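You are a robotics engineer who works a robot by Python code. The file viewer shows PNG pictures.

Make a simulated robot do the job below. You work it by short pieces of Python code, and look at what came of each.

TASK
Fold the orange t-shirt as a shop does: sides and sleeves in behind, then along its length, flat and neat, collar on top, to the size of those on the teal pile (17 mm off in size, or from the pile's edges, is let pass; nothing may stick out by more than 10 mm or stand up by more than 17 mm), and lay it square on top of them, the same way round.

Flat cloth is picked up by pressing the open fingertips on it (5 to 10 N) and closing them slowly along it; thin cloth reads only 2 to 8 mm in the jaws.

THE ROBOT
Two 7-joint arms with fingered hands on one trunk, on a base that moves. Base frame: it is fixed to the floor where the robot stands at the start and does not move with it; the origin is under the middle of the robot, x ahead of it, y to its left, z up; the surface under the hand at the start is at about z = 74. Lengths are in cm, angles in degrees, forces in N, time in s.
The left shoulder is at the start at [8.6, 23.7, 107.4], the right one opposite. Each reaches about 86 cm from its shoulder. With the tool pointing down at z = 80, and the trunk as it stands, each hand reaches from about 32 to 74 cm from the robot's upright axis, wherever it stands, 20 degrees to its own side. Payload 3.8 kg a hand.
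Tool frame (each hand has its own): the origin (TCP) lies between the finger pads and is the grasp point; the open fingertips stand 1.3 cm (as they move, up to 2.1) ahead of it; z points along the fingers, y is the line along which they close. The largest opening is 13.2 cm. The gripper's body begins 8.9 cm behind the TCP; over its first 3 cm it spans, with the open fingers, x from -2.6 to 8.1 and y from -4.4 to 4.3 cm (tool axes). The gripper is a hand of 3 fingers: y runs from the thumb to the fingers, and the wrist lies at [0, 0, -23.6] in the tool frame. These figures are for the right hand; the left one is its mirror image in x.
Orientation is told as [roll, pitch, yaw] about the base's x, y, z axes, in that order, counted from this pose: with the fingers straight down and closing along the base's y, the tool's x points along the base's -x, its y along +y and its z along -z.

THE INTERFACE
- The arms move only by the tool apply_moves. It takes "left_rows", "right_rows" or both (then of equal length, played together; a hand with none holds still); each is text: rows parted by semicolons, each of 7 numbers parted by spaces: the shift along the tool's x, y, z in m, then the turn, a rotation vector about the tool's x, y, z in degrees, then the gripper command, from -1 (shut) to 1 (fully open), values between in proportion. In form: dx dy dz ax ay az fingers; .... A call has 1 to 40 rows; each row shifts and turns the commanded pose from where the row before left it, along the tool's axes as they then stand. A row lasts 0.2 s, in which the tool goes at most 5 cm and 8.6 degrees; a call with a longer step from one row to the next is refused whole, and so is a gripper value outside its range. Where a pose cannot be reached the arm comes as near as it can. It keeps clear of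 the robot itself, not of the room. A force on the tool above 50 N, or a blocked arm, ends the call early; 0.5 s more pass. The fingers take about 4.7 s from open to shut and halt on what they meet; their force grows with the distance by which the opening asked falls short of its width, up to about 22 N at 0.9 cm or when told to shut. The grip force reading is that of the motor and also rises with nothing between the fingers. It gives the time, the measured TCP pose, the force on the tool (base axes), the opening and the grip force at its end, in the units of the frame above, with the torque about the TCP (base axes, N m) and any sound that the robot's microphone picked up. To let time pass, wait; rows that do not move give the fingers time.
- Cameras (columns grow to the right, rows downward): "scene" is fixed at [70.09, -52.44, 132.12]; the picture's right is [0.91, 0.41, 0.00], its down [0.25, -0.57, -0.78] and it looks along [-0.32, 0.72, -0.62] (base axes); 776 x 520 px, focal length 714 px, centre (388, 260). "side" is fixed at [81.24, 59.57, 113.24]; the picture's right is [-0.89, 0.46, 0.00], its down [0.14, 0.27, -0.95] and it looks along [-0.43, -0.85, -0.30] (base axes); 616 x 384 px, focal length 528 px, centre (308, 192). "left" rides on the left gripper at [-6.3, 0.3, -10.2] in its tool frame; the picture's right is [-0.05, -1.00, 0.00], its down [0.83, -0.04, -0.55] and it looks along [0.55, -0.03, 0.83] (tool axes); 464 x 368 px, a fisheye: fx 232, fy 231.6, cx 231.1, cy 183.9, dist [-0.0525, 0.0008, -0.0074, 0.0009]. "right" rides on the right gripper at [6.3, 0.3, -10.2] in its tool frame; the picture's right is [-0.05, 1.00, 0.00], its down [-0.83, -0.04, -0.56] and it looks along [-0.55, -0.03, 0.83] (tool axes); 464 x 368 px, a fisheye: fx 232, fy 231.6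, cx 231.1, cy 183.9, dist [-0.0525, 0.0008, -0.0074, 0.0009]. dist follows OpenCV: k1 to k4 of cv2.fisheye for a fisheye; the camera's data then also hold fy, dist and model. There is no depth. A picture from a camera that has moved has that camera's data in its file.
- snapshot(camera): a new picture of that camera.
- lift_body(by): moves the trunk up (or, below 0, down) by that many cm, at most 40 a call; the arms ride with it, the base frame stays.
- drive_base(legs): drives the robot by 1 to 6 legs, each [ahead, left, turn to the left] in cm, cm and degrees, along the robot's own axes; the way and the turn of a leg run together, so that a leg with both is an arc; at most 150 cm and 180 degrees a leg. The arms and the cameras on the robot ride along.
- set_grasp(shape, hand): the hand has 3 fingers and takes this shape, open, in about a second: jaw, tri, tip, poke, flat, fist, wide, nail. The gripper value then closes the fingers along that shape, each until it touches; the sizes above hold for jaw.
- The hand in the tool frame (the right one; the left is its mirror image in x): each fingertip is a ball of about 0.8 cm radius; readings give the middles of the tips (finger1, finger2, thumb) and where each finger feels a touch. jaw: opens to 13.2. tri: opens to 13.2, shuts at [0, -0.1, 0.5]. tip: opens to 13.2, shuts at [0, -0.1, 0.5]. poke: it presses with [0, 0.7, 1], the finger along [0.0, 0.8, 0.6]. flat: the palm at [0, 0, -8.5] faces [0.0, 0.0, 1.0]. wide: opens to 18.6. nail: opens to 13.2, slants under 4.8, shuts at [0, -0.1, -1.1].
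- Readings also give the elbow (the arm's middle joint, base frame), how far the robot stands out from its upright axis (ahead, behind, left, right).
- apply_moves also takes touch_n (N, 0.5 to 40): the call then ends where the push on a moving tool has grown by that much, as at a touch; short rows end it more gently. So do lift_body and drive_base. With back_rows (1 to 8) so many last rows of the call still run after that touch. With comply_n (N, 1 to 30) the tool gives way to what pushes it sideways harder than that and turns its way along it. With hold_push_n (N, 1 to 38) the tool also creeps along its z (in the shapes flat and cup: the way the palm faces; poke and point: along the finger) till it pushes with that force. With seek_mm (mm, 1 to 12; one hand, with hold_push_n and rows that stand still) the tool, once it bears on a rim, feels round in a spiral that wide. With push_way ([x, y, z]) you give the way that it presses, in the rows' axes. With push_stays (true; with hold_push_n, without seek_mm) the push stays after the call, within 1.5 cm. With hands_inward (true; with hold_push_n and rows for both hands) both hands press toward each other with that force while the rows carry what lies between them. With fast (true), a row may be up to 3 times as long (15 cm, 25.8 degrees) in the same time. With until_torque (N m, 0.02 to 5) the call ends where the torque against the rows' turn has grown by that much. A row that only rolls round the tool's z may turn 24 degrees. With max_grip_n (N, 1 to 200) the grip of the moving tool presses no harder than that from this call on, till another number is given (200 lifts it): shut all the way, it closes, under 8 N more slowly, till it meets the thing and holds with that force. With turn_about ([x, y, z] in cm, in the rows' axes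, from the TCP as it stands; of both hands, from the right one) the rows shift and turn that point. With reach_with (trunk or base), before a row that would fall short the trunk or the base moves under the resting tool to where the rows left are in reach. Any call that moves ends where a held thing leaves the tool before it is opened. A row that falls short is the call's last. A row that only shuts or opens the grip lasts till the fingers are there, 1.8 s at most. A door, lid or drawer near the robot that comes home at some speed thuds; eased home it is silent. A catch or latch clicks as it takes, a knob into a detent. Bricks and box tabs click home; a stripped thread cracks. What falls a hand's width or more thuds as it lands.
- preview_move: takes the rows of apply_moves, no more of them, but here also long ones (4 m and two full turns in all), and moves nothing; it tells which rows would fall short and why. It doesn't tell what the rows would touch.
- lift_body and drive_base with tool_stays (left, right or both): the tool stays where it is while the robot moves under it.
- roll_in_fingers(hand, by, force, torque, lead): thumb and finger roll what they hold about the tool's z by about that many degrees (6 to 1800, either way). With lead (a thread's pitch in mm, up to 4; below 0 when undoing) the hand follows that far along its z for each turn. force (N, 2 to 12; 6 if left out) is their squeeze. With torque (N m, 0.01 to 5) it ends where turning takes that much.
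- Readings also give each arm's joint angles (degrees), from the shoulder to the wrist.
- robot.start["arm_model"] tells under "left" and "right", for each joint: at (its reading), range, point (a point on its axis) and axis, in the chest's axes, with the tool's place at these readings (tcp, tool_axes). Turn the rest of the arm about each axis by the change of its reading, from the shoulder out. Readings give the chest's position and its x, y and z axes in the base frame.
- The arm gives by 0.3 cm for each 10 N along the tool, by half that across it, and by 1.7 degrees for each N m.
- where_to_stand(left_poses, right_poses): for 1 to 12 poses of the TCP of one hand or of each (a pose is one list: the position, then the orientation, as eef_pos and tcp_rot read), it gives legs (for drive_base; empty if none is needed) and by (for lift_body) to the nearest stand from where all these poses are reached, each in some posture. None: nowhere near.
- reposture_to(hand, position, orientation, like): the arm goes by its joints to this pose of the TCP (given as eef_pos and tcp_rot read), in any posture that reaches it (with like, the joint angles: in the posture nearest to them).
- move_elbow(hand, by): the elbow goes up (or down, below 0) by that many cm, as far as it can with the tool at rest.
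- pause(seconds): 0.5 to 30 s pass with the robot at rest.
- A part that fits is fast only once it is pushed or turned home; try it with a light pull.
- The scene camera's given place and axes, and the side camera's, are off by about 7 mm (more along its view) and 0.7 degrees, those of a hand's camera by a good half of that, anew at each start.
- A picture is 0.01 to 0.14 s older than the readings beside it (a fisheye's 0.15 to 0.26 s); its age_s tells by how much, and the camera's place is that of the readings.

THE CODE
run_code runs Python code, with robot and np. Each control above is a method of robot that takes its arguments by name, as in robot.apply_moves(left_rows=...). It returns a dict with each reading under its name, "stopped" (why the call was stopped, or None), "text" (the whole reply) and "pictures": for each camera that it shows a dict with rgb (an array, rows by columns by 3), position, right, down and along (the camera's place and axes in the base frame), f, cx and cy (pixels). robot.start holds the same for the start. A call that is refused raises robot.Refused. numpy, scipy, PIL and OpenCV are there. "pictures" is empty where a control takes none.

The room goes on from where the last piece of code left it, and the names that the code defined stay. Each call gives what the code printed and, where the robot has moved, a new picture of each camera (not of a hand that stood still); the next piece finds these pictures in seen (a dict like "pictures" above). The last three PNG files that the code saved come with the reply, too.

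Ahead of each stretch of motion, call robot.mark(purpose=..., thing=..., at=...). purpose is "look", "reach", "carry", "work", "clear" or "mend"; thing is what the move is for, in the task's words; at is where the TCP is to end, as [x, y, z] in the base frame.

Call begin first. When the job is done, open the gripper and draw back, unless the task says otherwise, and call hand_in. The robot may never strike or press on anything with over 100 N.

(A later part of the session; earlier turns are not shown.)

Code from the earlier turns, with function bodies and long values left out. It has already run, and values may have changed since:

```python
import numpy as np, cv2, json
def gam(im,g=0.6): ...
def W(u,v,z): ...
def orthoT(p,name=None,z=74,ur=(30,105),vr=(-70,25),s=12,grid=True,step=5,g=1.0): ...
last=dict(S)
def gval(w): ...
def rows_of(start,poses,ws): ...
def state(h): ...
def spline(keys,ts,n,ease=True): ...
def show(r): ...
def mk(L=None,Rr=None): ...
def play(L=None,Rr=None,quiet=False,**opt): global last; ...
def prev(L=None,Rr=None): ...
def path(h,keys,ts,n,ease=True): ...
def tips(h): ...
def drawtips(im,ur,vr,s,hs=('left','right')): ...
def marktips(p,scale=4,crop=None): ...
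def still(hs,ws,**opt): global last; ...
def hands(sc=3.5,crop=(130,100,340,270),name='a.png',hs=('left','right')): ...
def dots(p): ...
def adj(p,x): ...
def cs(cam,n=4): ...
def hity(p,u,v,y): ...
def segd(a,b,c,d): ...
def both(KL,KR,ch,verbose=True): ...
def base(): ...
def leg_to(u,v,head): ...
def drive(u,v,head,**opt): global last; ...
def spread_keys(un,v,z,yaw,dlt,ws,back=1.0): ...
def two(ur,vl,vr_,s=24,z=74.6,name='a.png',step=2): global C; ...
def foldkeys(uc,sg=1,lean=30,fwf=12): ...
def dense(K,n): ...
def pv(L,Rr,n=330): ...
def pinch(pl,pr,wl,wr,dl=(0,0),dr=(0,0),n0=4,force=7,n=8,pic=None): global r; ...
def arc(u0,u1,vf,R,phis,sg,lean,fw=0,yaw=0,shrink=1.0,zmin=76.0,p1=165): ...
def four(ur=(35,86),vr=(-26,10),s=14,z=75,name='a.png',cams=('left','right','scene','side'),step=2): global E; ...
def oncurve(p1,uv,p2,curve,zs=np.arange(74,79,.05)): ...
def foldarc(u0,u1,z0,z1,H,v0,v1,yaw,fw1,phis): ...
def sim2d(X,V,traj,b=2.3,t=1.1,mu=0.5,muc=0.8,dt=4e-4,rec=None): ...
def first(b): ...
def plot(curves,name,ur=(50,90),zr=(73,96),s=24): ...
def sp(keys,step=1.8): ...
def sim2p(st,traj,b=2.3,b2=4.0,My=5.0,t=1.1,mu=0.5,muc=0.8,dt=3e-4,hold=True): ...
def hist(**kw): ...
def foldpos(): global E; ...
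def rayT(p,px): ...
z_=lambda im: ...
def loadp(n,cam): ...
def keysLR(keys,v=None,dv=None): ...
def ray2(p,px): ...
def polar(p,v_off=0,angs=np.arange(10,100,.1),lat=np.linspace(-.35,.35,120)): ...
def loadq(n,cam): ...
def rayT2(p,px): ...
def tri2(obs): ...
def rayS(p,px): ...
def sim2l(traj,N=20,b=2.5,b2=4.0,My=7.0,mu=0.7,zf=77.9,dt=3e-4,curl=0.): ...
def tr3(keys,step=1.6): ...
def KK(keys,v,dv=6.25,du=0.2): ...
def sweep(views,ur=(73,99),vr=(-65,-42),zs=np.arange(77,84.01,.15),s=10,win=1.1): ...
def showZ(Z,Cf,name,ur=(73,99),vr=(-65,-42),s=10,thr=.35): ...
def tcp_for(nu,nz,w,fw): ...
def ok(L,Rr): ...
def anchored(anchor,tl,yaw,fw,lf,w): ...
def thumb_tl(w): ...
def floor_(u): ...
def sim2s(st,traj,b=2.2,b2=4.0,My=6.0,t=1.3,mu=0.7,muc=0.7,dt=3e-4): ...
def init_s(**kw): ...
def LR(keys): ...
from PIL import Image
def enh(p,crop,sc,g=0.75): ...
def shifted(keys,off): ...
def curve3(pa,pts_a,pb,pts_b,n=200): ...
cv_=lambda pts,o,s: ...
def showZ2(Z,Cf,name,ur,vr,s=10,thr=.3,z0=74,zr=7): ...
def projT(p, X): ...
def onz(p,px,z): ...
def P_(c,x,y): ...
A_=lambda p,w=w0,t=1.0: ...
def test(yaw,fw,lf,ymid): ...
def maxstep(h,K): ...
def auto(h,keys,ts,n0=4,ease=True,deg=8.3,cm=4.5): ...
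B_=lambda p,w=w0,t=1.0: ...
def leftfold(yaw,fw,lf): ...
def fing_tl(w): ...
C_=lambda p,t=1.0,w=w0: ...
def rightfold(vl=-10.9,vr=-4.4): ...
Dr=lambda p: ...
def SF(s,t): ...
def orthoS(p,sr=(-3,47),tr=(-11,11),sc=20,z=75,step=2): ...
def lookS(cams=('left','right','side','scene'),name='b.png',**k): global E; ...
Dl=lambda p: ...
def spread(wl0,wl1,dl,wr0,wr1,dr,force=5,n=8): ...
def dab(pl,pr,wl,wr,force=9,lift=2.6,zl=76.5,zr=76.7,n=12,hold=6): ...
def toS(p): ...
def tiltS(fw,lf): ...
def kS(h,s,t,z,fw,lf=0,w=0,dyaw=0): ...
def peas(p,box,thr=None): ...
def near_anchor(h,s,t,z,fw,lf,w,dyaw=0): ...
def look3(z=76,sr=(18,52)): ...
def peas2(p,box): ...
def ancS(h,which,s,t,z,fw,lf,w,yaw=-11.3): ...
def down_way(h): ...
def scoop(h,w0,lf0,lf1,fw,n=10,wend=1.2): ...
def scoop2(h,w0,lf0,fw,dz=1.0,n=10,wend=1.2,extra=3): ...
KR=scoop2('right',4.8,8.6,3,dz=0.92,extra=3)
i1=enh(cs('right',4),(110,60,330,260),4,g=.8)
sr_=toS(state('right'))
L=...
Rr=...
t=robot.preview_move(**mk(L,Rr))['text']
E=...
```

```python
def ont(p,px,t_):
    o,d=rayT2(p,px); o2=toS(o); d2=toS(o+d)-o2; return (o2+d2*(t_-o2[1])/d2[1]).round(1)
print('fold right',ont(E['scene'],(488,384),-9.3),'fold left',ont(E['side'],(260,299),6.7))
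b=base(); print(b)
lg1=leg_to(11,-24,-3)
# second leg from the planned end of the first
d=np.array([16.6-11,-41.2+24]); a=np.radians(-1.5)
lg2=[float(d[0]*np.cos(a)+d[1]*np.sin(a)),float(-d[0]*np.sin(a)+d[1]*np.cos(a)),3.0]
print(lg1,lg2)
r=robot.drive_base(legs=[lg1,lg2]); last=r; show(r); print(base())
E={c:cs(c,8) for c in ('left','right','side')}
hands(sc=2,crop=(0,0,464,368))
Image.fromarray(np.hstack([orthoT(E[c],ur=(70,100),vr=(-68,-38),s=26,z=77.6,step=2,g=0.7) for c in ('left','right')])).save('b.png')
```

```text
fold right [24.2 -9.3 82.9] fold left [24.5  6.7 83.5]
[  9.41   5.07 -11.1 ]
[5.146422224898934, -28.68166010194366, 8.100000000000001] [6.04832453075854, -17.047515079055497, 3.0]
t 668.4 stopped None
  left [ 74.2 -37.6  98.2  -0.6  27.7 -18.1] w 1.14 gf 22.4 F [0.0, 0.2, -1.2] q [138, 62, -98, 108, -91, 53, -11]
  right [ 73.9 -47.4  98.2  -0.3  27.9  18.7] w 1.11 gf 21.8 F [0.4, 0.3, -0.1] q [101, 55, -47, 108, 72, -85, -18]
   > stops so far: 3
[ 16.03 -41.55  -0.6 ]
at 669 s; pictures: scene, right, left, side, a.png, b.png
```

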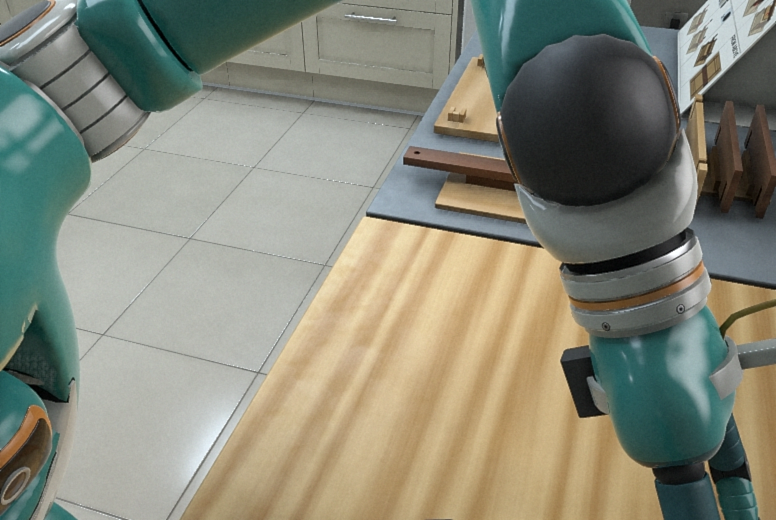

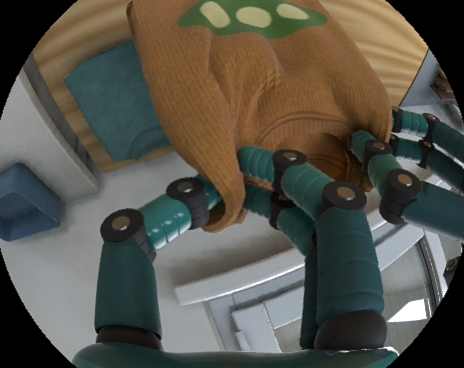

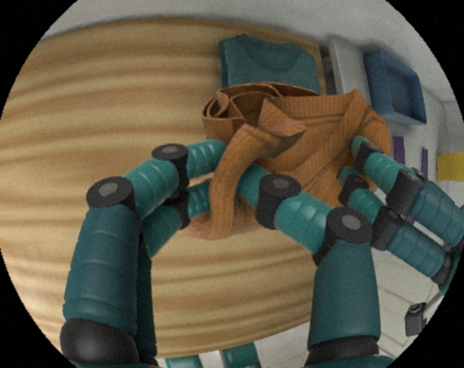

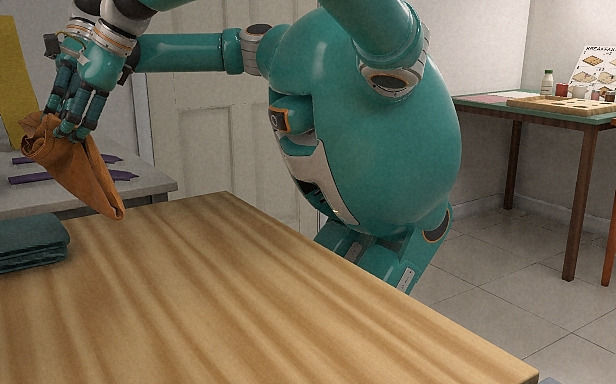

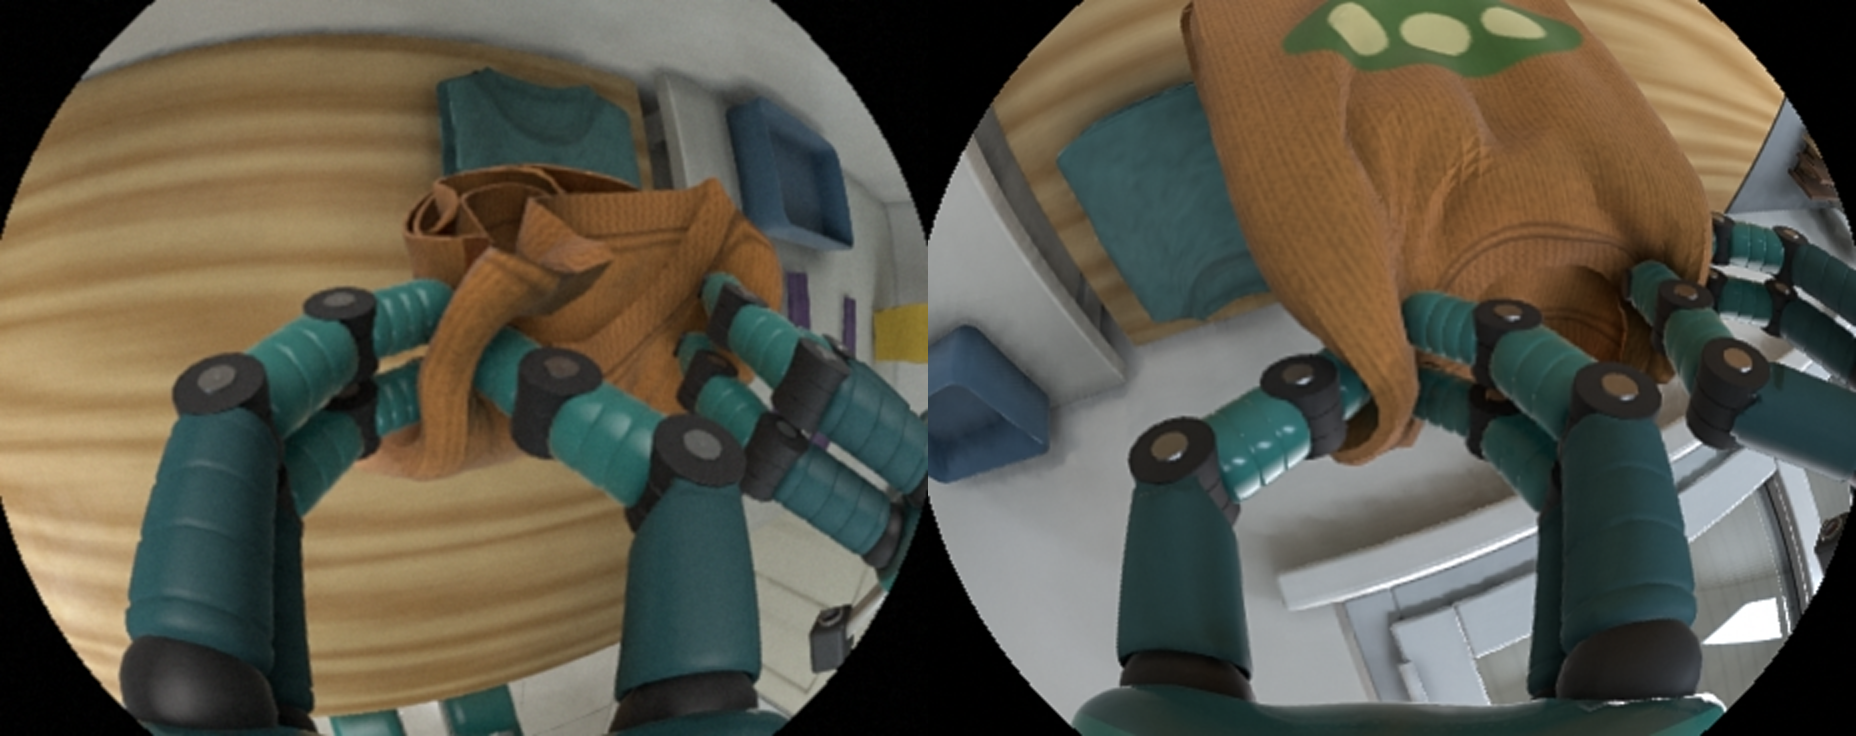

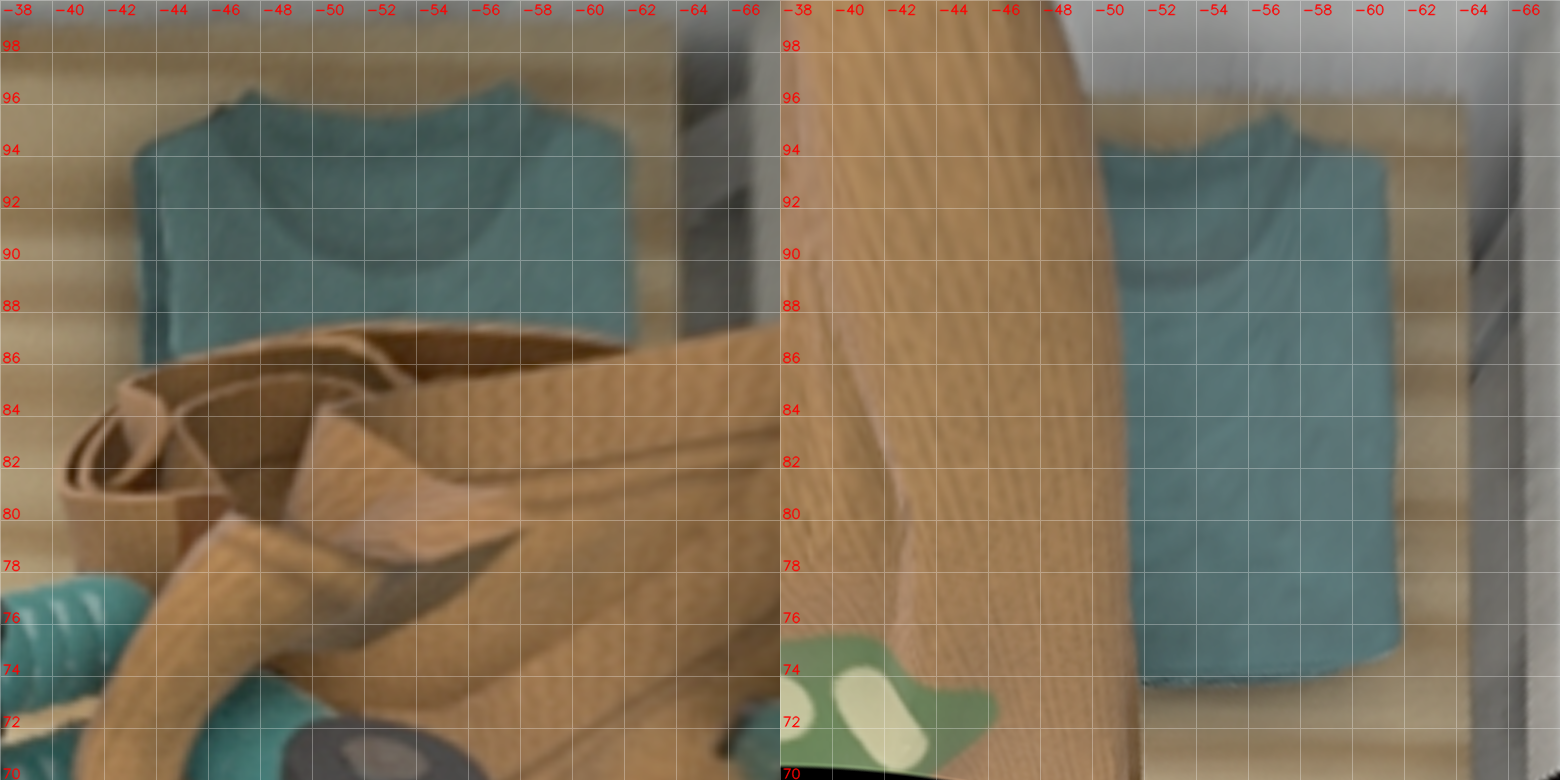

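```python
def pair(u,v,z,psi,fw,w=0,half=4.95,lean=18.5):
    a=np.radians(psi); c,s_=np.cos(a),np.sin(a); out=[]
    for sg in (1,-1):
        du,dv=0.12*sg,half*sg; f_,l_=fw,-sg*lean
        out.append([u+c*du-s_*dv,v+s_*du+c*dv,z,psi,c*f_-s_*l_,s_*f_+c*l_,w])
    return out
def pairs(keys,ts,n):
    P=[pair(*k) for k in keys]
    return path('left',[p[0] for p in P],ts,n),path('right',[p[1] for p in P],ts,n)
for fw in (20,24,28,32):
    L,Rr=pairs([(80,-53.3,95,2.5,28),(86,-53.1,89.5,2.5,28),(91.4,-52.8,80,2.5,fw)],[1,2,3],24)
    print(fw,robot.preview_move(**mk(L,Rr))['text'][:160].replace('\n',' '))
L,Rr=pairs([(77.5,-49,97.5,1.5,28),(79.8,-53.3,95.0,2.5,28)],[1,2],12)
if ok(L,Rr):
    play(L,Rr)
    E={c:cs(c,8) for c in ('left','right','side')}
    hands(sc=2,crop=(0,0,464,368))
    Image.fromarray(np.array(enh(E['side'],(0,110,160,290),6,g=.7))).save('b.png')
```

```text
20 left hand would fall short: row 24 (row 24: the arm is stretched; short by 0.3 cm and 0.0 degrees; the last pose is in reach with the trunk moved by -5.0 cm; wi
24 every row is in reach left fingertips at the last pose, as now bent (base frame): [[97.2, -36.3, 79.9], [95.0, -36.7, 78.9], [96.1, -38.2, 80.2]] right fingerti
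28 every row is in reach left fingertips at the last pose, as now bent (base frame): [[97.2, -36.3, 80.0], [95.1, -36.7, 78.9], [96.2, -38.2, 80.2]] right fingerti
32 every row is in reach left fingertips at the last pose, as now bent (base frame): [[97.1, -36.3, 80.1], [95.1, -36.7, 78.8], [96.1, -38.2, 80.2]] right fingerti
t 672.1 stopped None
  left [ 79.7 -48.4  95.    2.3  29.  -17.2] w 1.08 gf 22.1 F [0.0, 0.2, -1.0] q [134, 40, -98, 85, -92, 52, -8]
  right [ 79.9 -58.3  95.    2.2  27.2  19.5] w 1.11 gf 21.8 F [0.4, 0.3, 0.0] q [91, 64, -42, 97, 78, -76, -42]
   > stops so far: 3
at 672 s; pictures: scene, right, left, side, a.png, b.png
```

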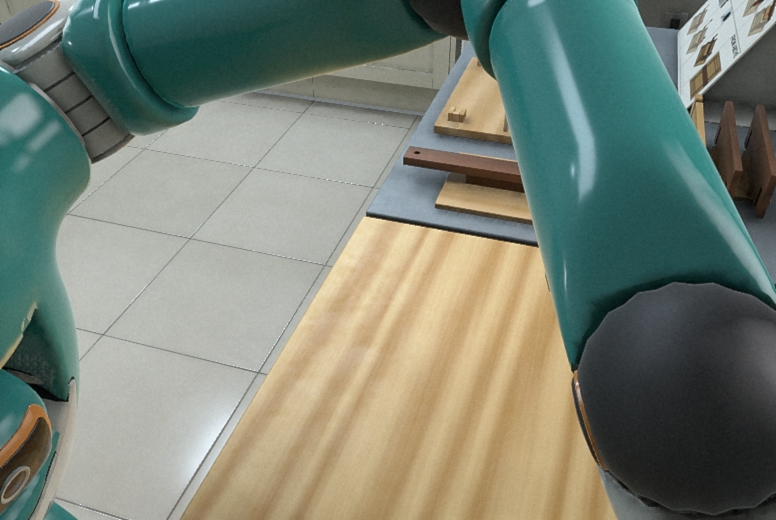

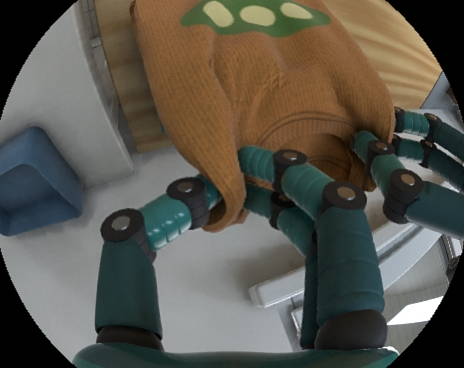

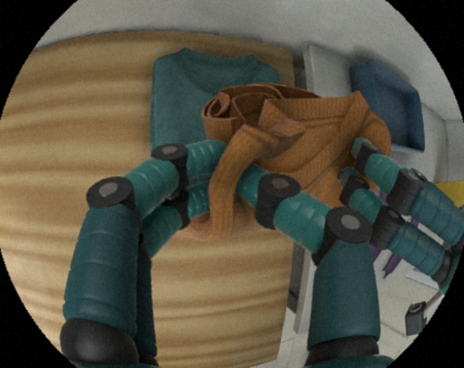

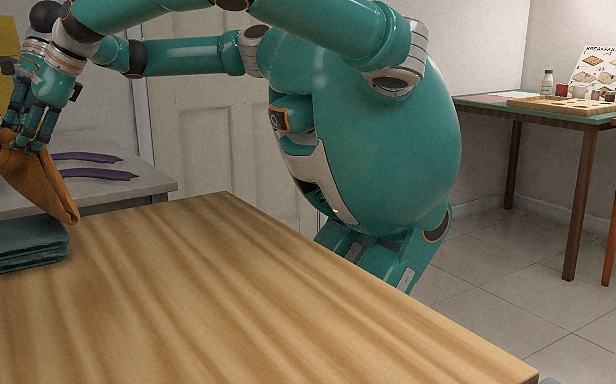

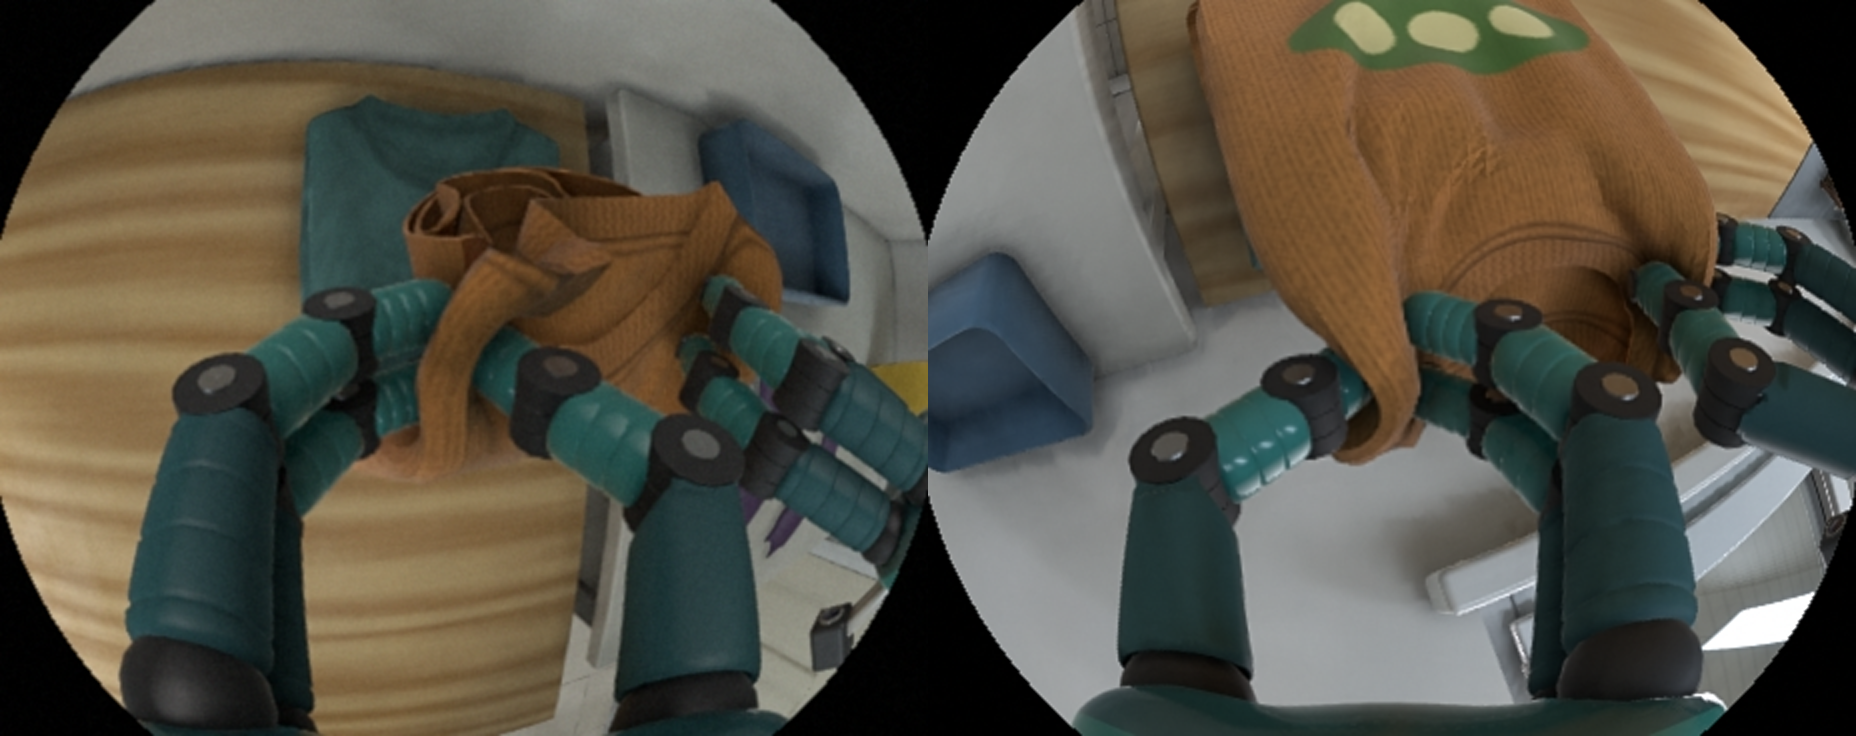

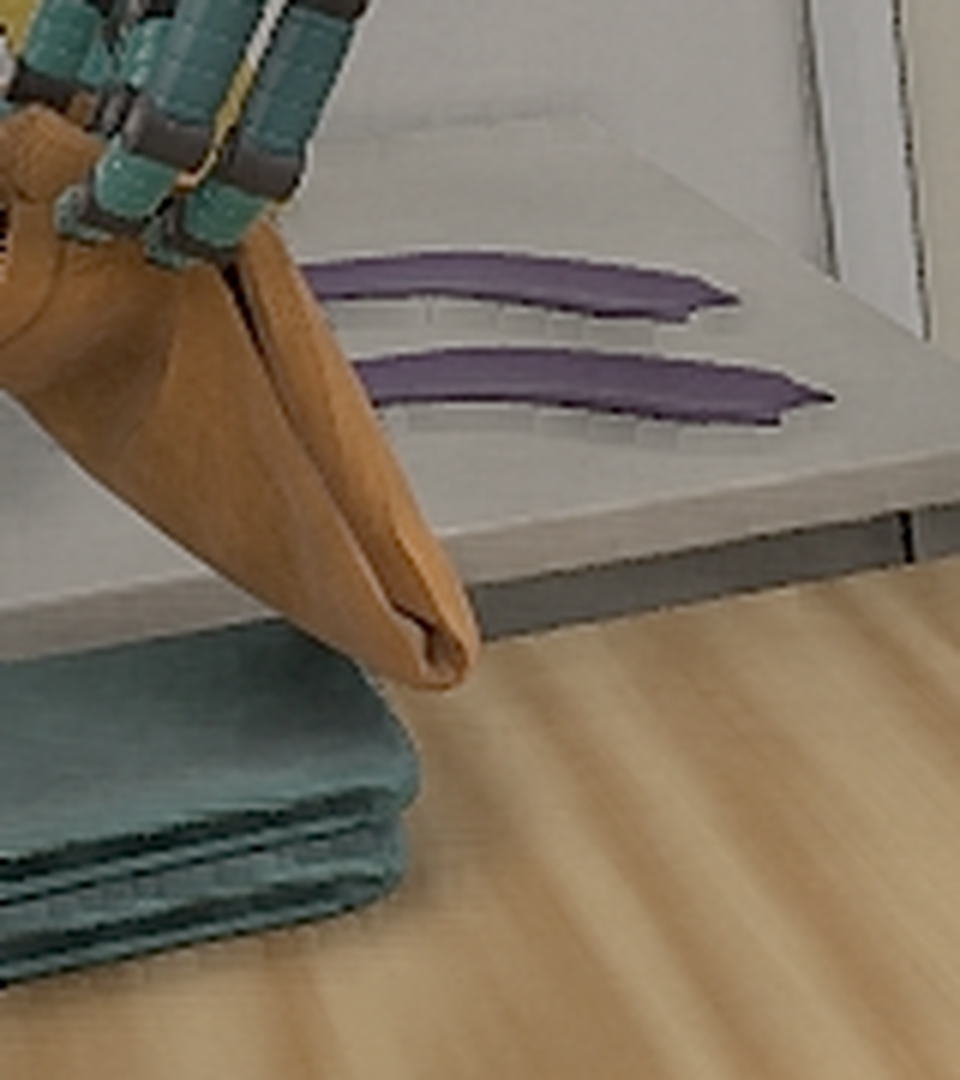

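```python
def pair2(u,v,z,psi,fwl,fwr,w=0,half=4.95,lean=18.5):
    return pair(u,v,z,psi,fwl,w,half,lean)[0],pair(u,v,z,psi,fwr,w,half,lean)[1]
keys=[(81.3,-53.25,92.9,2.5,28,27),(85.5,-53.1,89.2,2.5,27,23),(88.8,-52.95,85.2,2.5,25,18),(90.4,-52.85,82.3,2.5,24,15)]
P=[pair2(*k) for k in keys]; ts=[0.7,1.7,2.7,3.5]
L=path('left',[p[0] for p in P],ts,18); Rr=path('right',[p[1] for p in P],ts,18)
t=robot.preview_move(**mk(L,Rr))['text']; print(t[:200])
def lookP(z=78,name='b.png'):
    global E
    E={c:cs(c,8) for c in ('left','right','side')}
    Image.fromarray(np.hstack([cv2.resize(gam(E[c]['rgb'],.8),None,fx=2,fy=2,interpolation=cv2.INTER_CUBIC) for c in ('left','right')])).save('a.png')
    Image.fromarray(np.hstack([orthoT(E[c],ur=(70,100),vr=(-68,-38),s=26,z=z,step=2,g=0.7) for c in ('left','right')])).save(name)
    Image.fromarray(np.array(enh(E['side'],(0,160,130,285),7,g=.7))).save('c.png')
if 'every row' in t:
    play(L,Rr); lookP()
```

```text
every row is in reach
left fingertips at the last pose, as now bent (base frame): [[96.2, -36.5, 82.1], [94.0, -36.9, 81.2], [95.1, -38.3, 82.5]]
right fingertips at the last pose, as now bent (base f
t 676.8 stopped None
  left [ 90.2 -47.9  82.2   2.7  24.9 -17.7] w 1.08 gf 22.4 F [-0.2, 0.2, -0.8] q [116, 21, -92, 40, -82, 49, -42]
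  right [ 90.4 -57.7  82.3   2.9  14.3  19.1] w 1.11 gf 22.2 F [0.4, 0.1, 0.4] q [99, 38, -48, 39, 81, -75, -76]
   > stops so far: 3
at 677 s; pictures: scene, right, left, side, a.png, b.png, c.png
```

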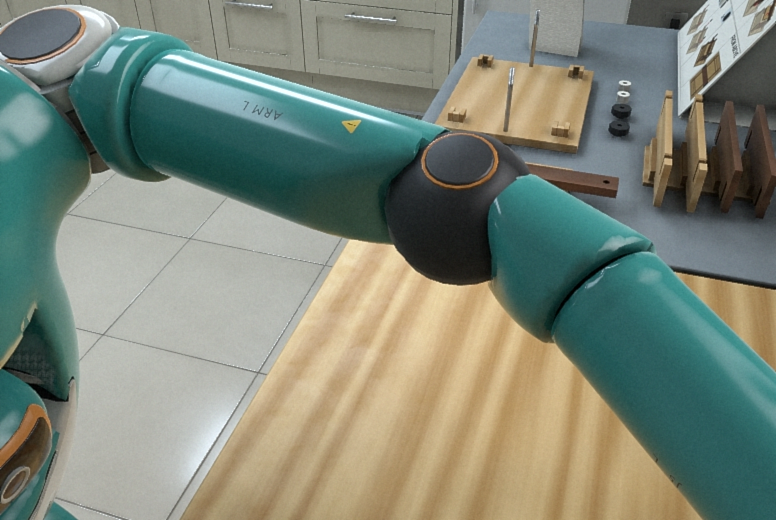

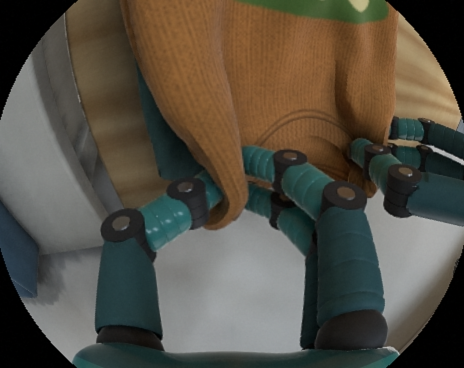

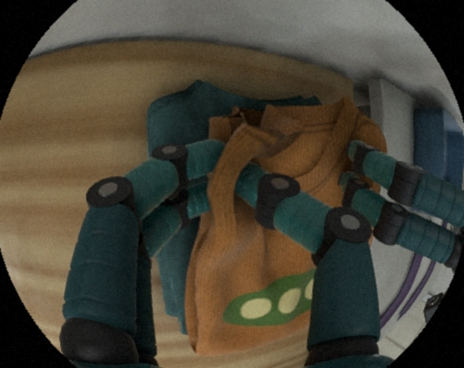

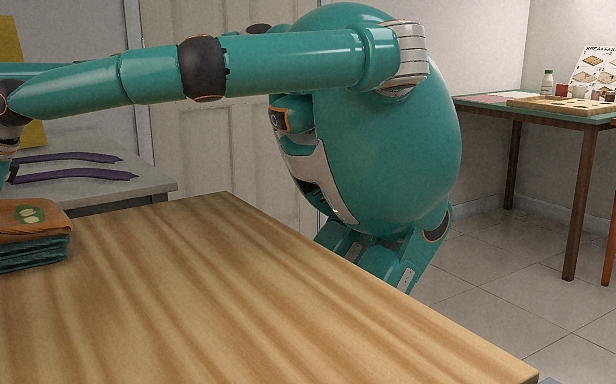

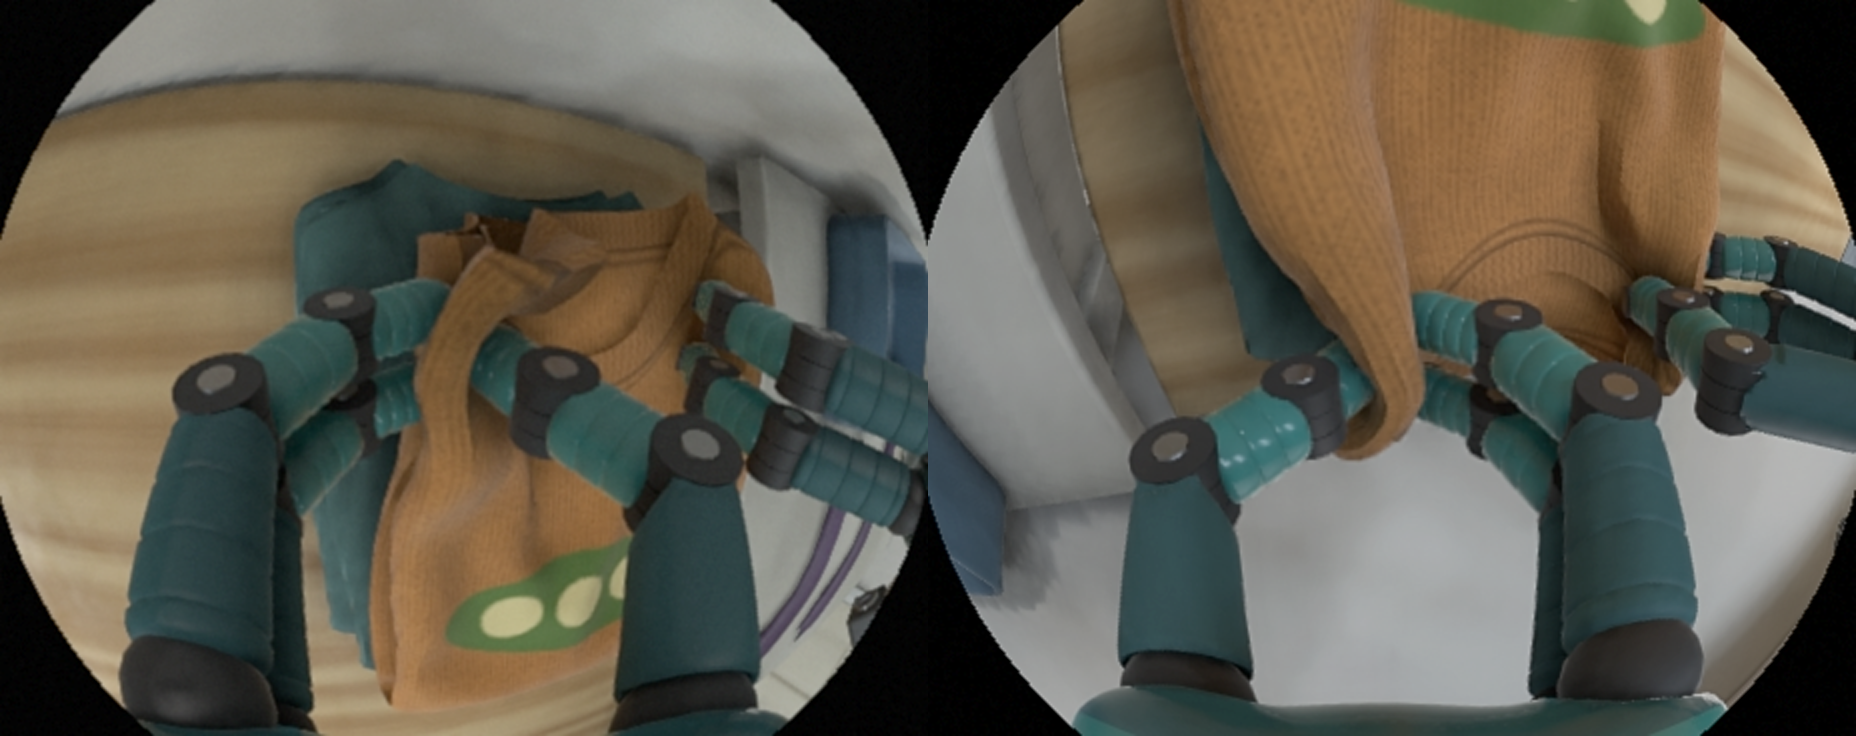

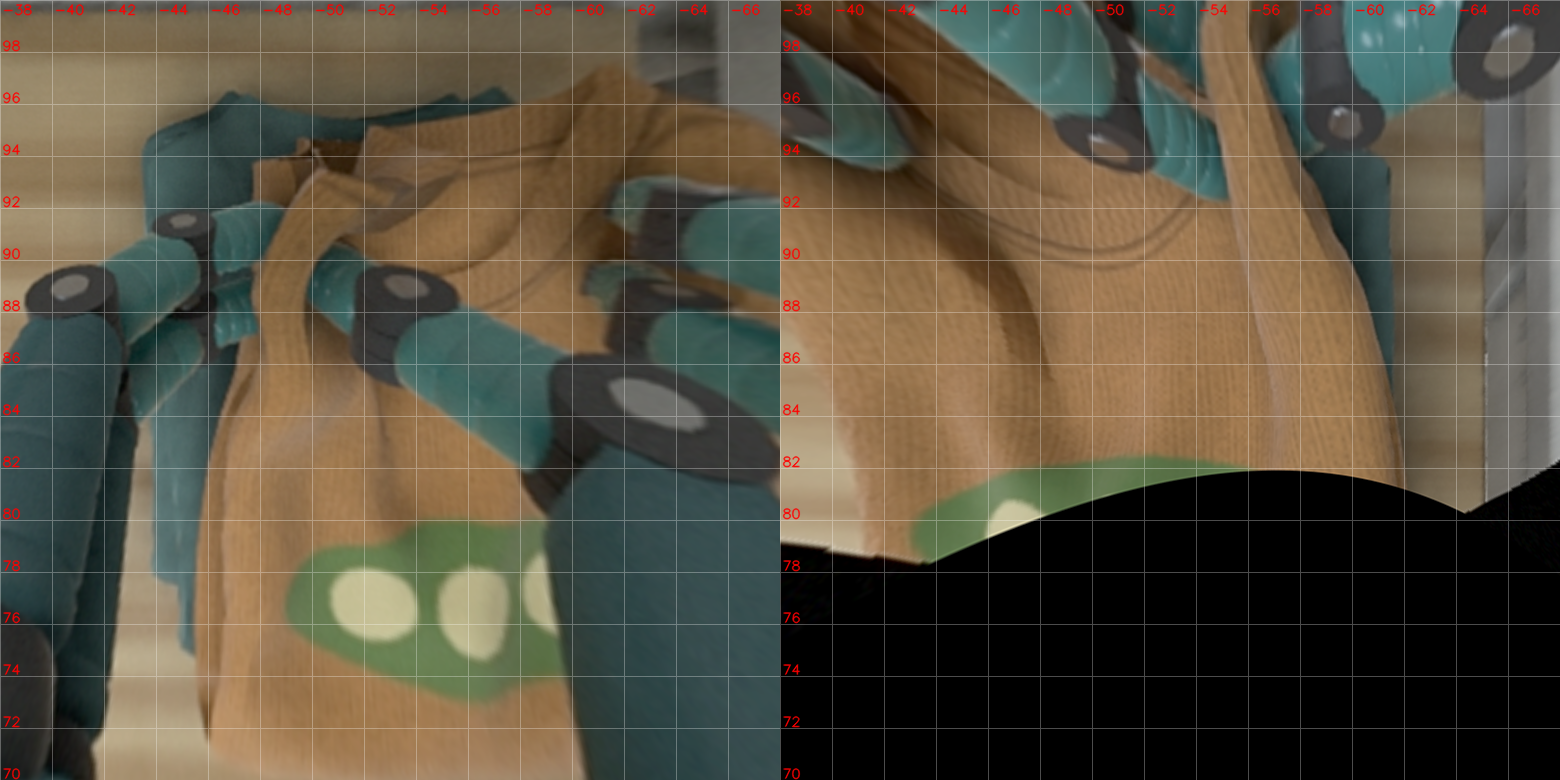

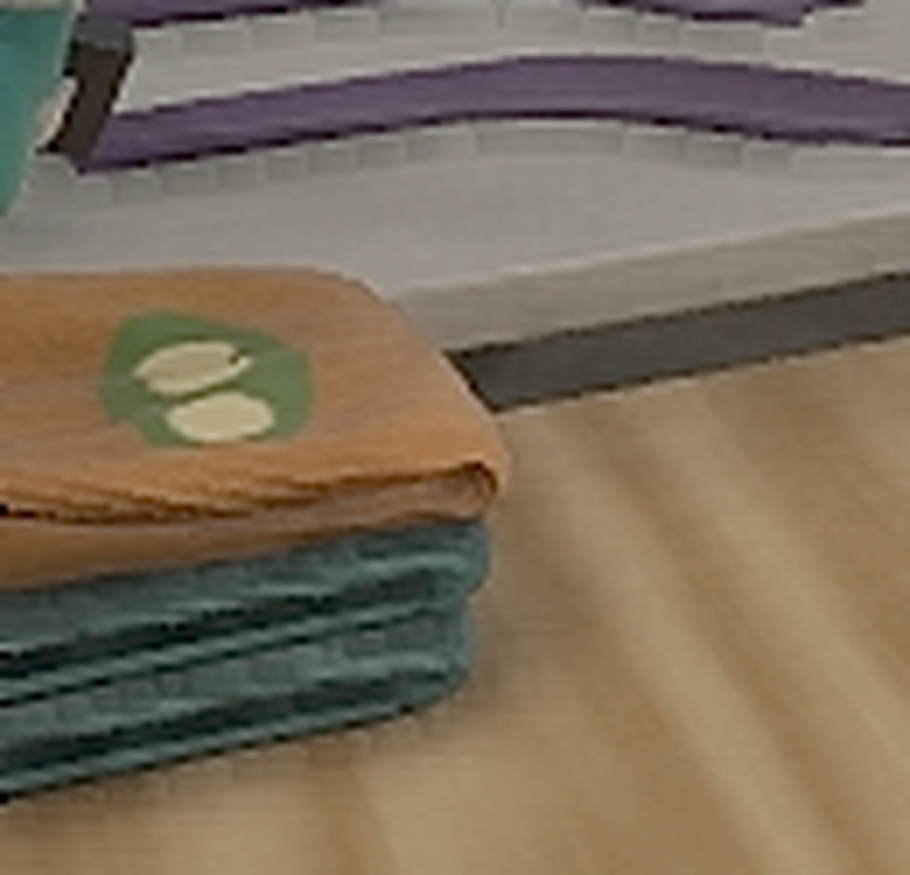

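```python
P=pair2(91.35,-52.75,80.2,2.5,24,12)
L=path('left',[P[0]],[1],6); Rr=path('right',[P[1]],[1],6)
t=robot.preview_move(**mk(L,Rr))['text']; print(t[:100])
if 'every row' in t:
    play(L,Rr,touch_n=5)
    tl_,tr_=tips('left'),tips('right'); print(tl_.round(2),tr_.round(2))
    robot.mark(purpose="clear",thing="folded orange t-shirt",at=[float(x) for x in W(91.3,-52.75,83)])
    def ancP(h,which,u,v,z,fw,lf,w,psi=2.5):
        a=np.radians(psi); c,s_=np.cos(a),np.sin(a)
        return anchored([u,v,z],fing_tl(w) if which=='f' else thumb_tl(w),psi,c*fw-s_*lf,s_*fw+c*lf,w)
    ws=[1.6,2.1,2.6,3.1,3.6,4.1,4.6,5.0,5.0]; ls=[17,15,13,11,9,7,5,3,3]
    il=tl_[2]; ir=(tr_[0]+tr_[1])/2
    L=np.array([ancP('left','t',il[0],il[1],il[2],24+0.3*i,-l,w) for i,(w,l) in enumerate(zip(ws,ls))])
    Rr=np.array([ancP('right','f',ir[0],ir[1],ir[2],12,l,w) for i,(w,l) in enumerate(zip(ws,ls))])
    t=robot.preview_move(**mk(L,Rr))['text']; print(t[:300])
    if 'every row' in t:
        play(L,Rr); print(tips('left').round(2),tips('right').round(2))
    lookP(z=78.6)
```

```text
every row is in reach
left fingertips at the last pose, as now bent (base frame): [[97.2, -36.3, 80.
t 678.8 stopped None
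  left [ 91.2 -47.8  80.3   2.6  24.5 -17.4] w 1.08 gf 21.9 F [-0.9, 0.0, 1.4] q [114, 16, -90, 28, -80, 50, -50]
  right [ 91.1 -57.7  80.5   2.3  11.7  19.1] w 1.11 gf 21.3 F [0.3, -0.1, 1.5] q [109, 25, -50, 6, 86, -74, -94]
   > stops so far: 3
[[ 92.47 -46.84  80.15]
 [ 90.26 -47.02  79.28]
 [ 91.24 -48.51  80.43]] [[ 89.94 -56.71  80.3 ]
 [ 92.28 -56.74  80.64]
 [ 91.26 -58.58  80.05]]
right hand would fall short: row 1 (row 1: the arm is stretched; short by 0.6 cm and 2.0 degrees; another posture of the arm reaches the last pose; with reach_with the robot looks for a place from which the rows are in reach)
left fingertips at the last pose, as now bent (base frame): [[96.5, -33.5,
at 679 s; pictures: scene, right, left, side, a.png, b.png, c.png
```

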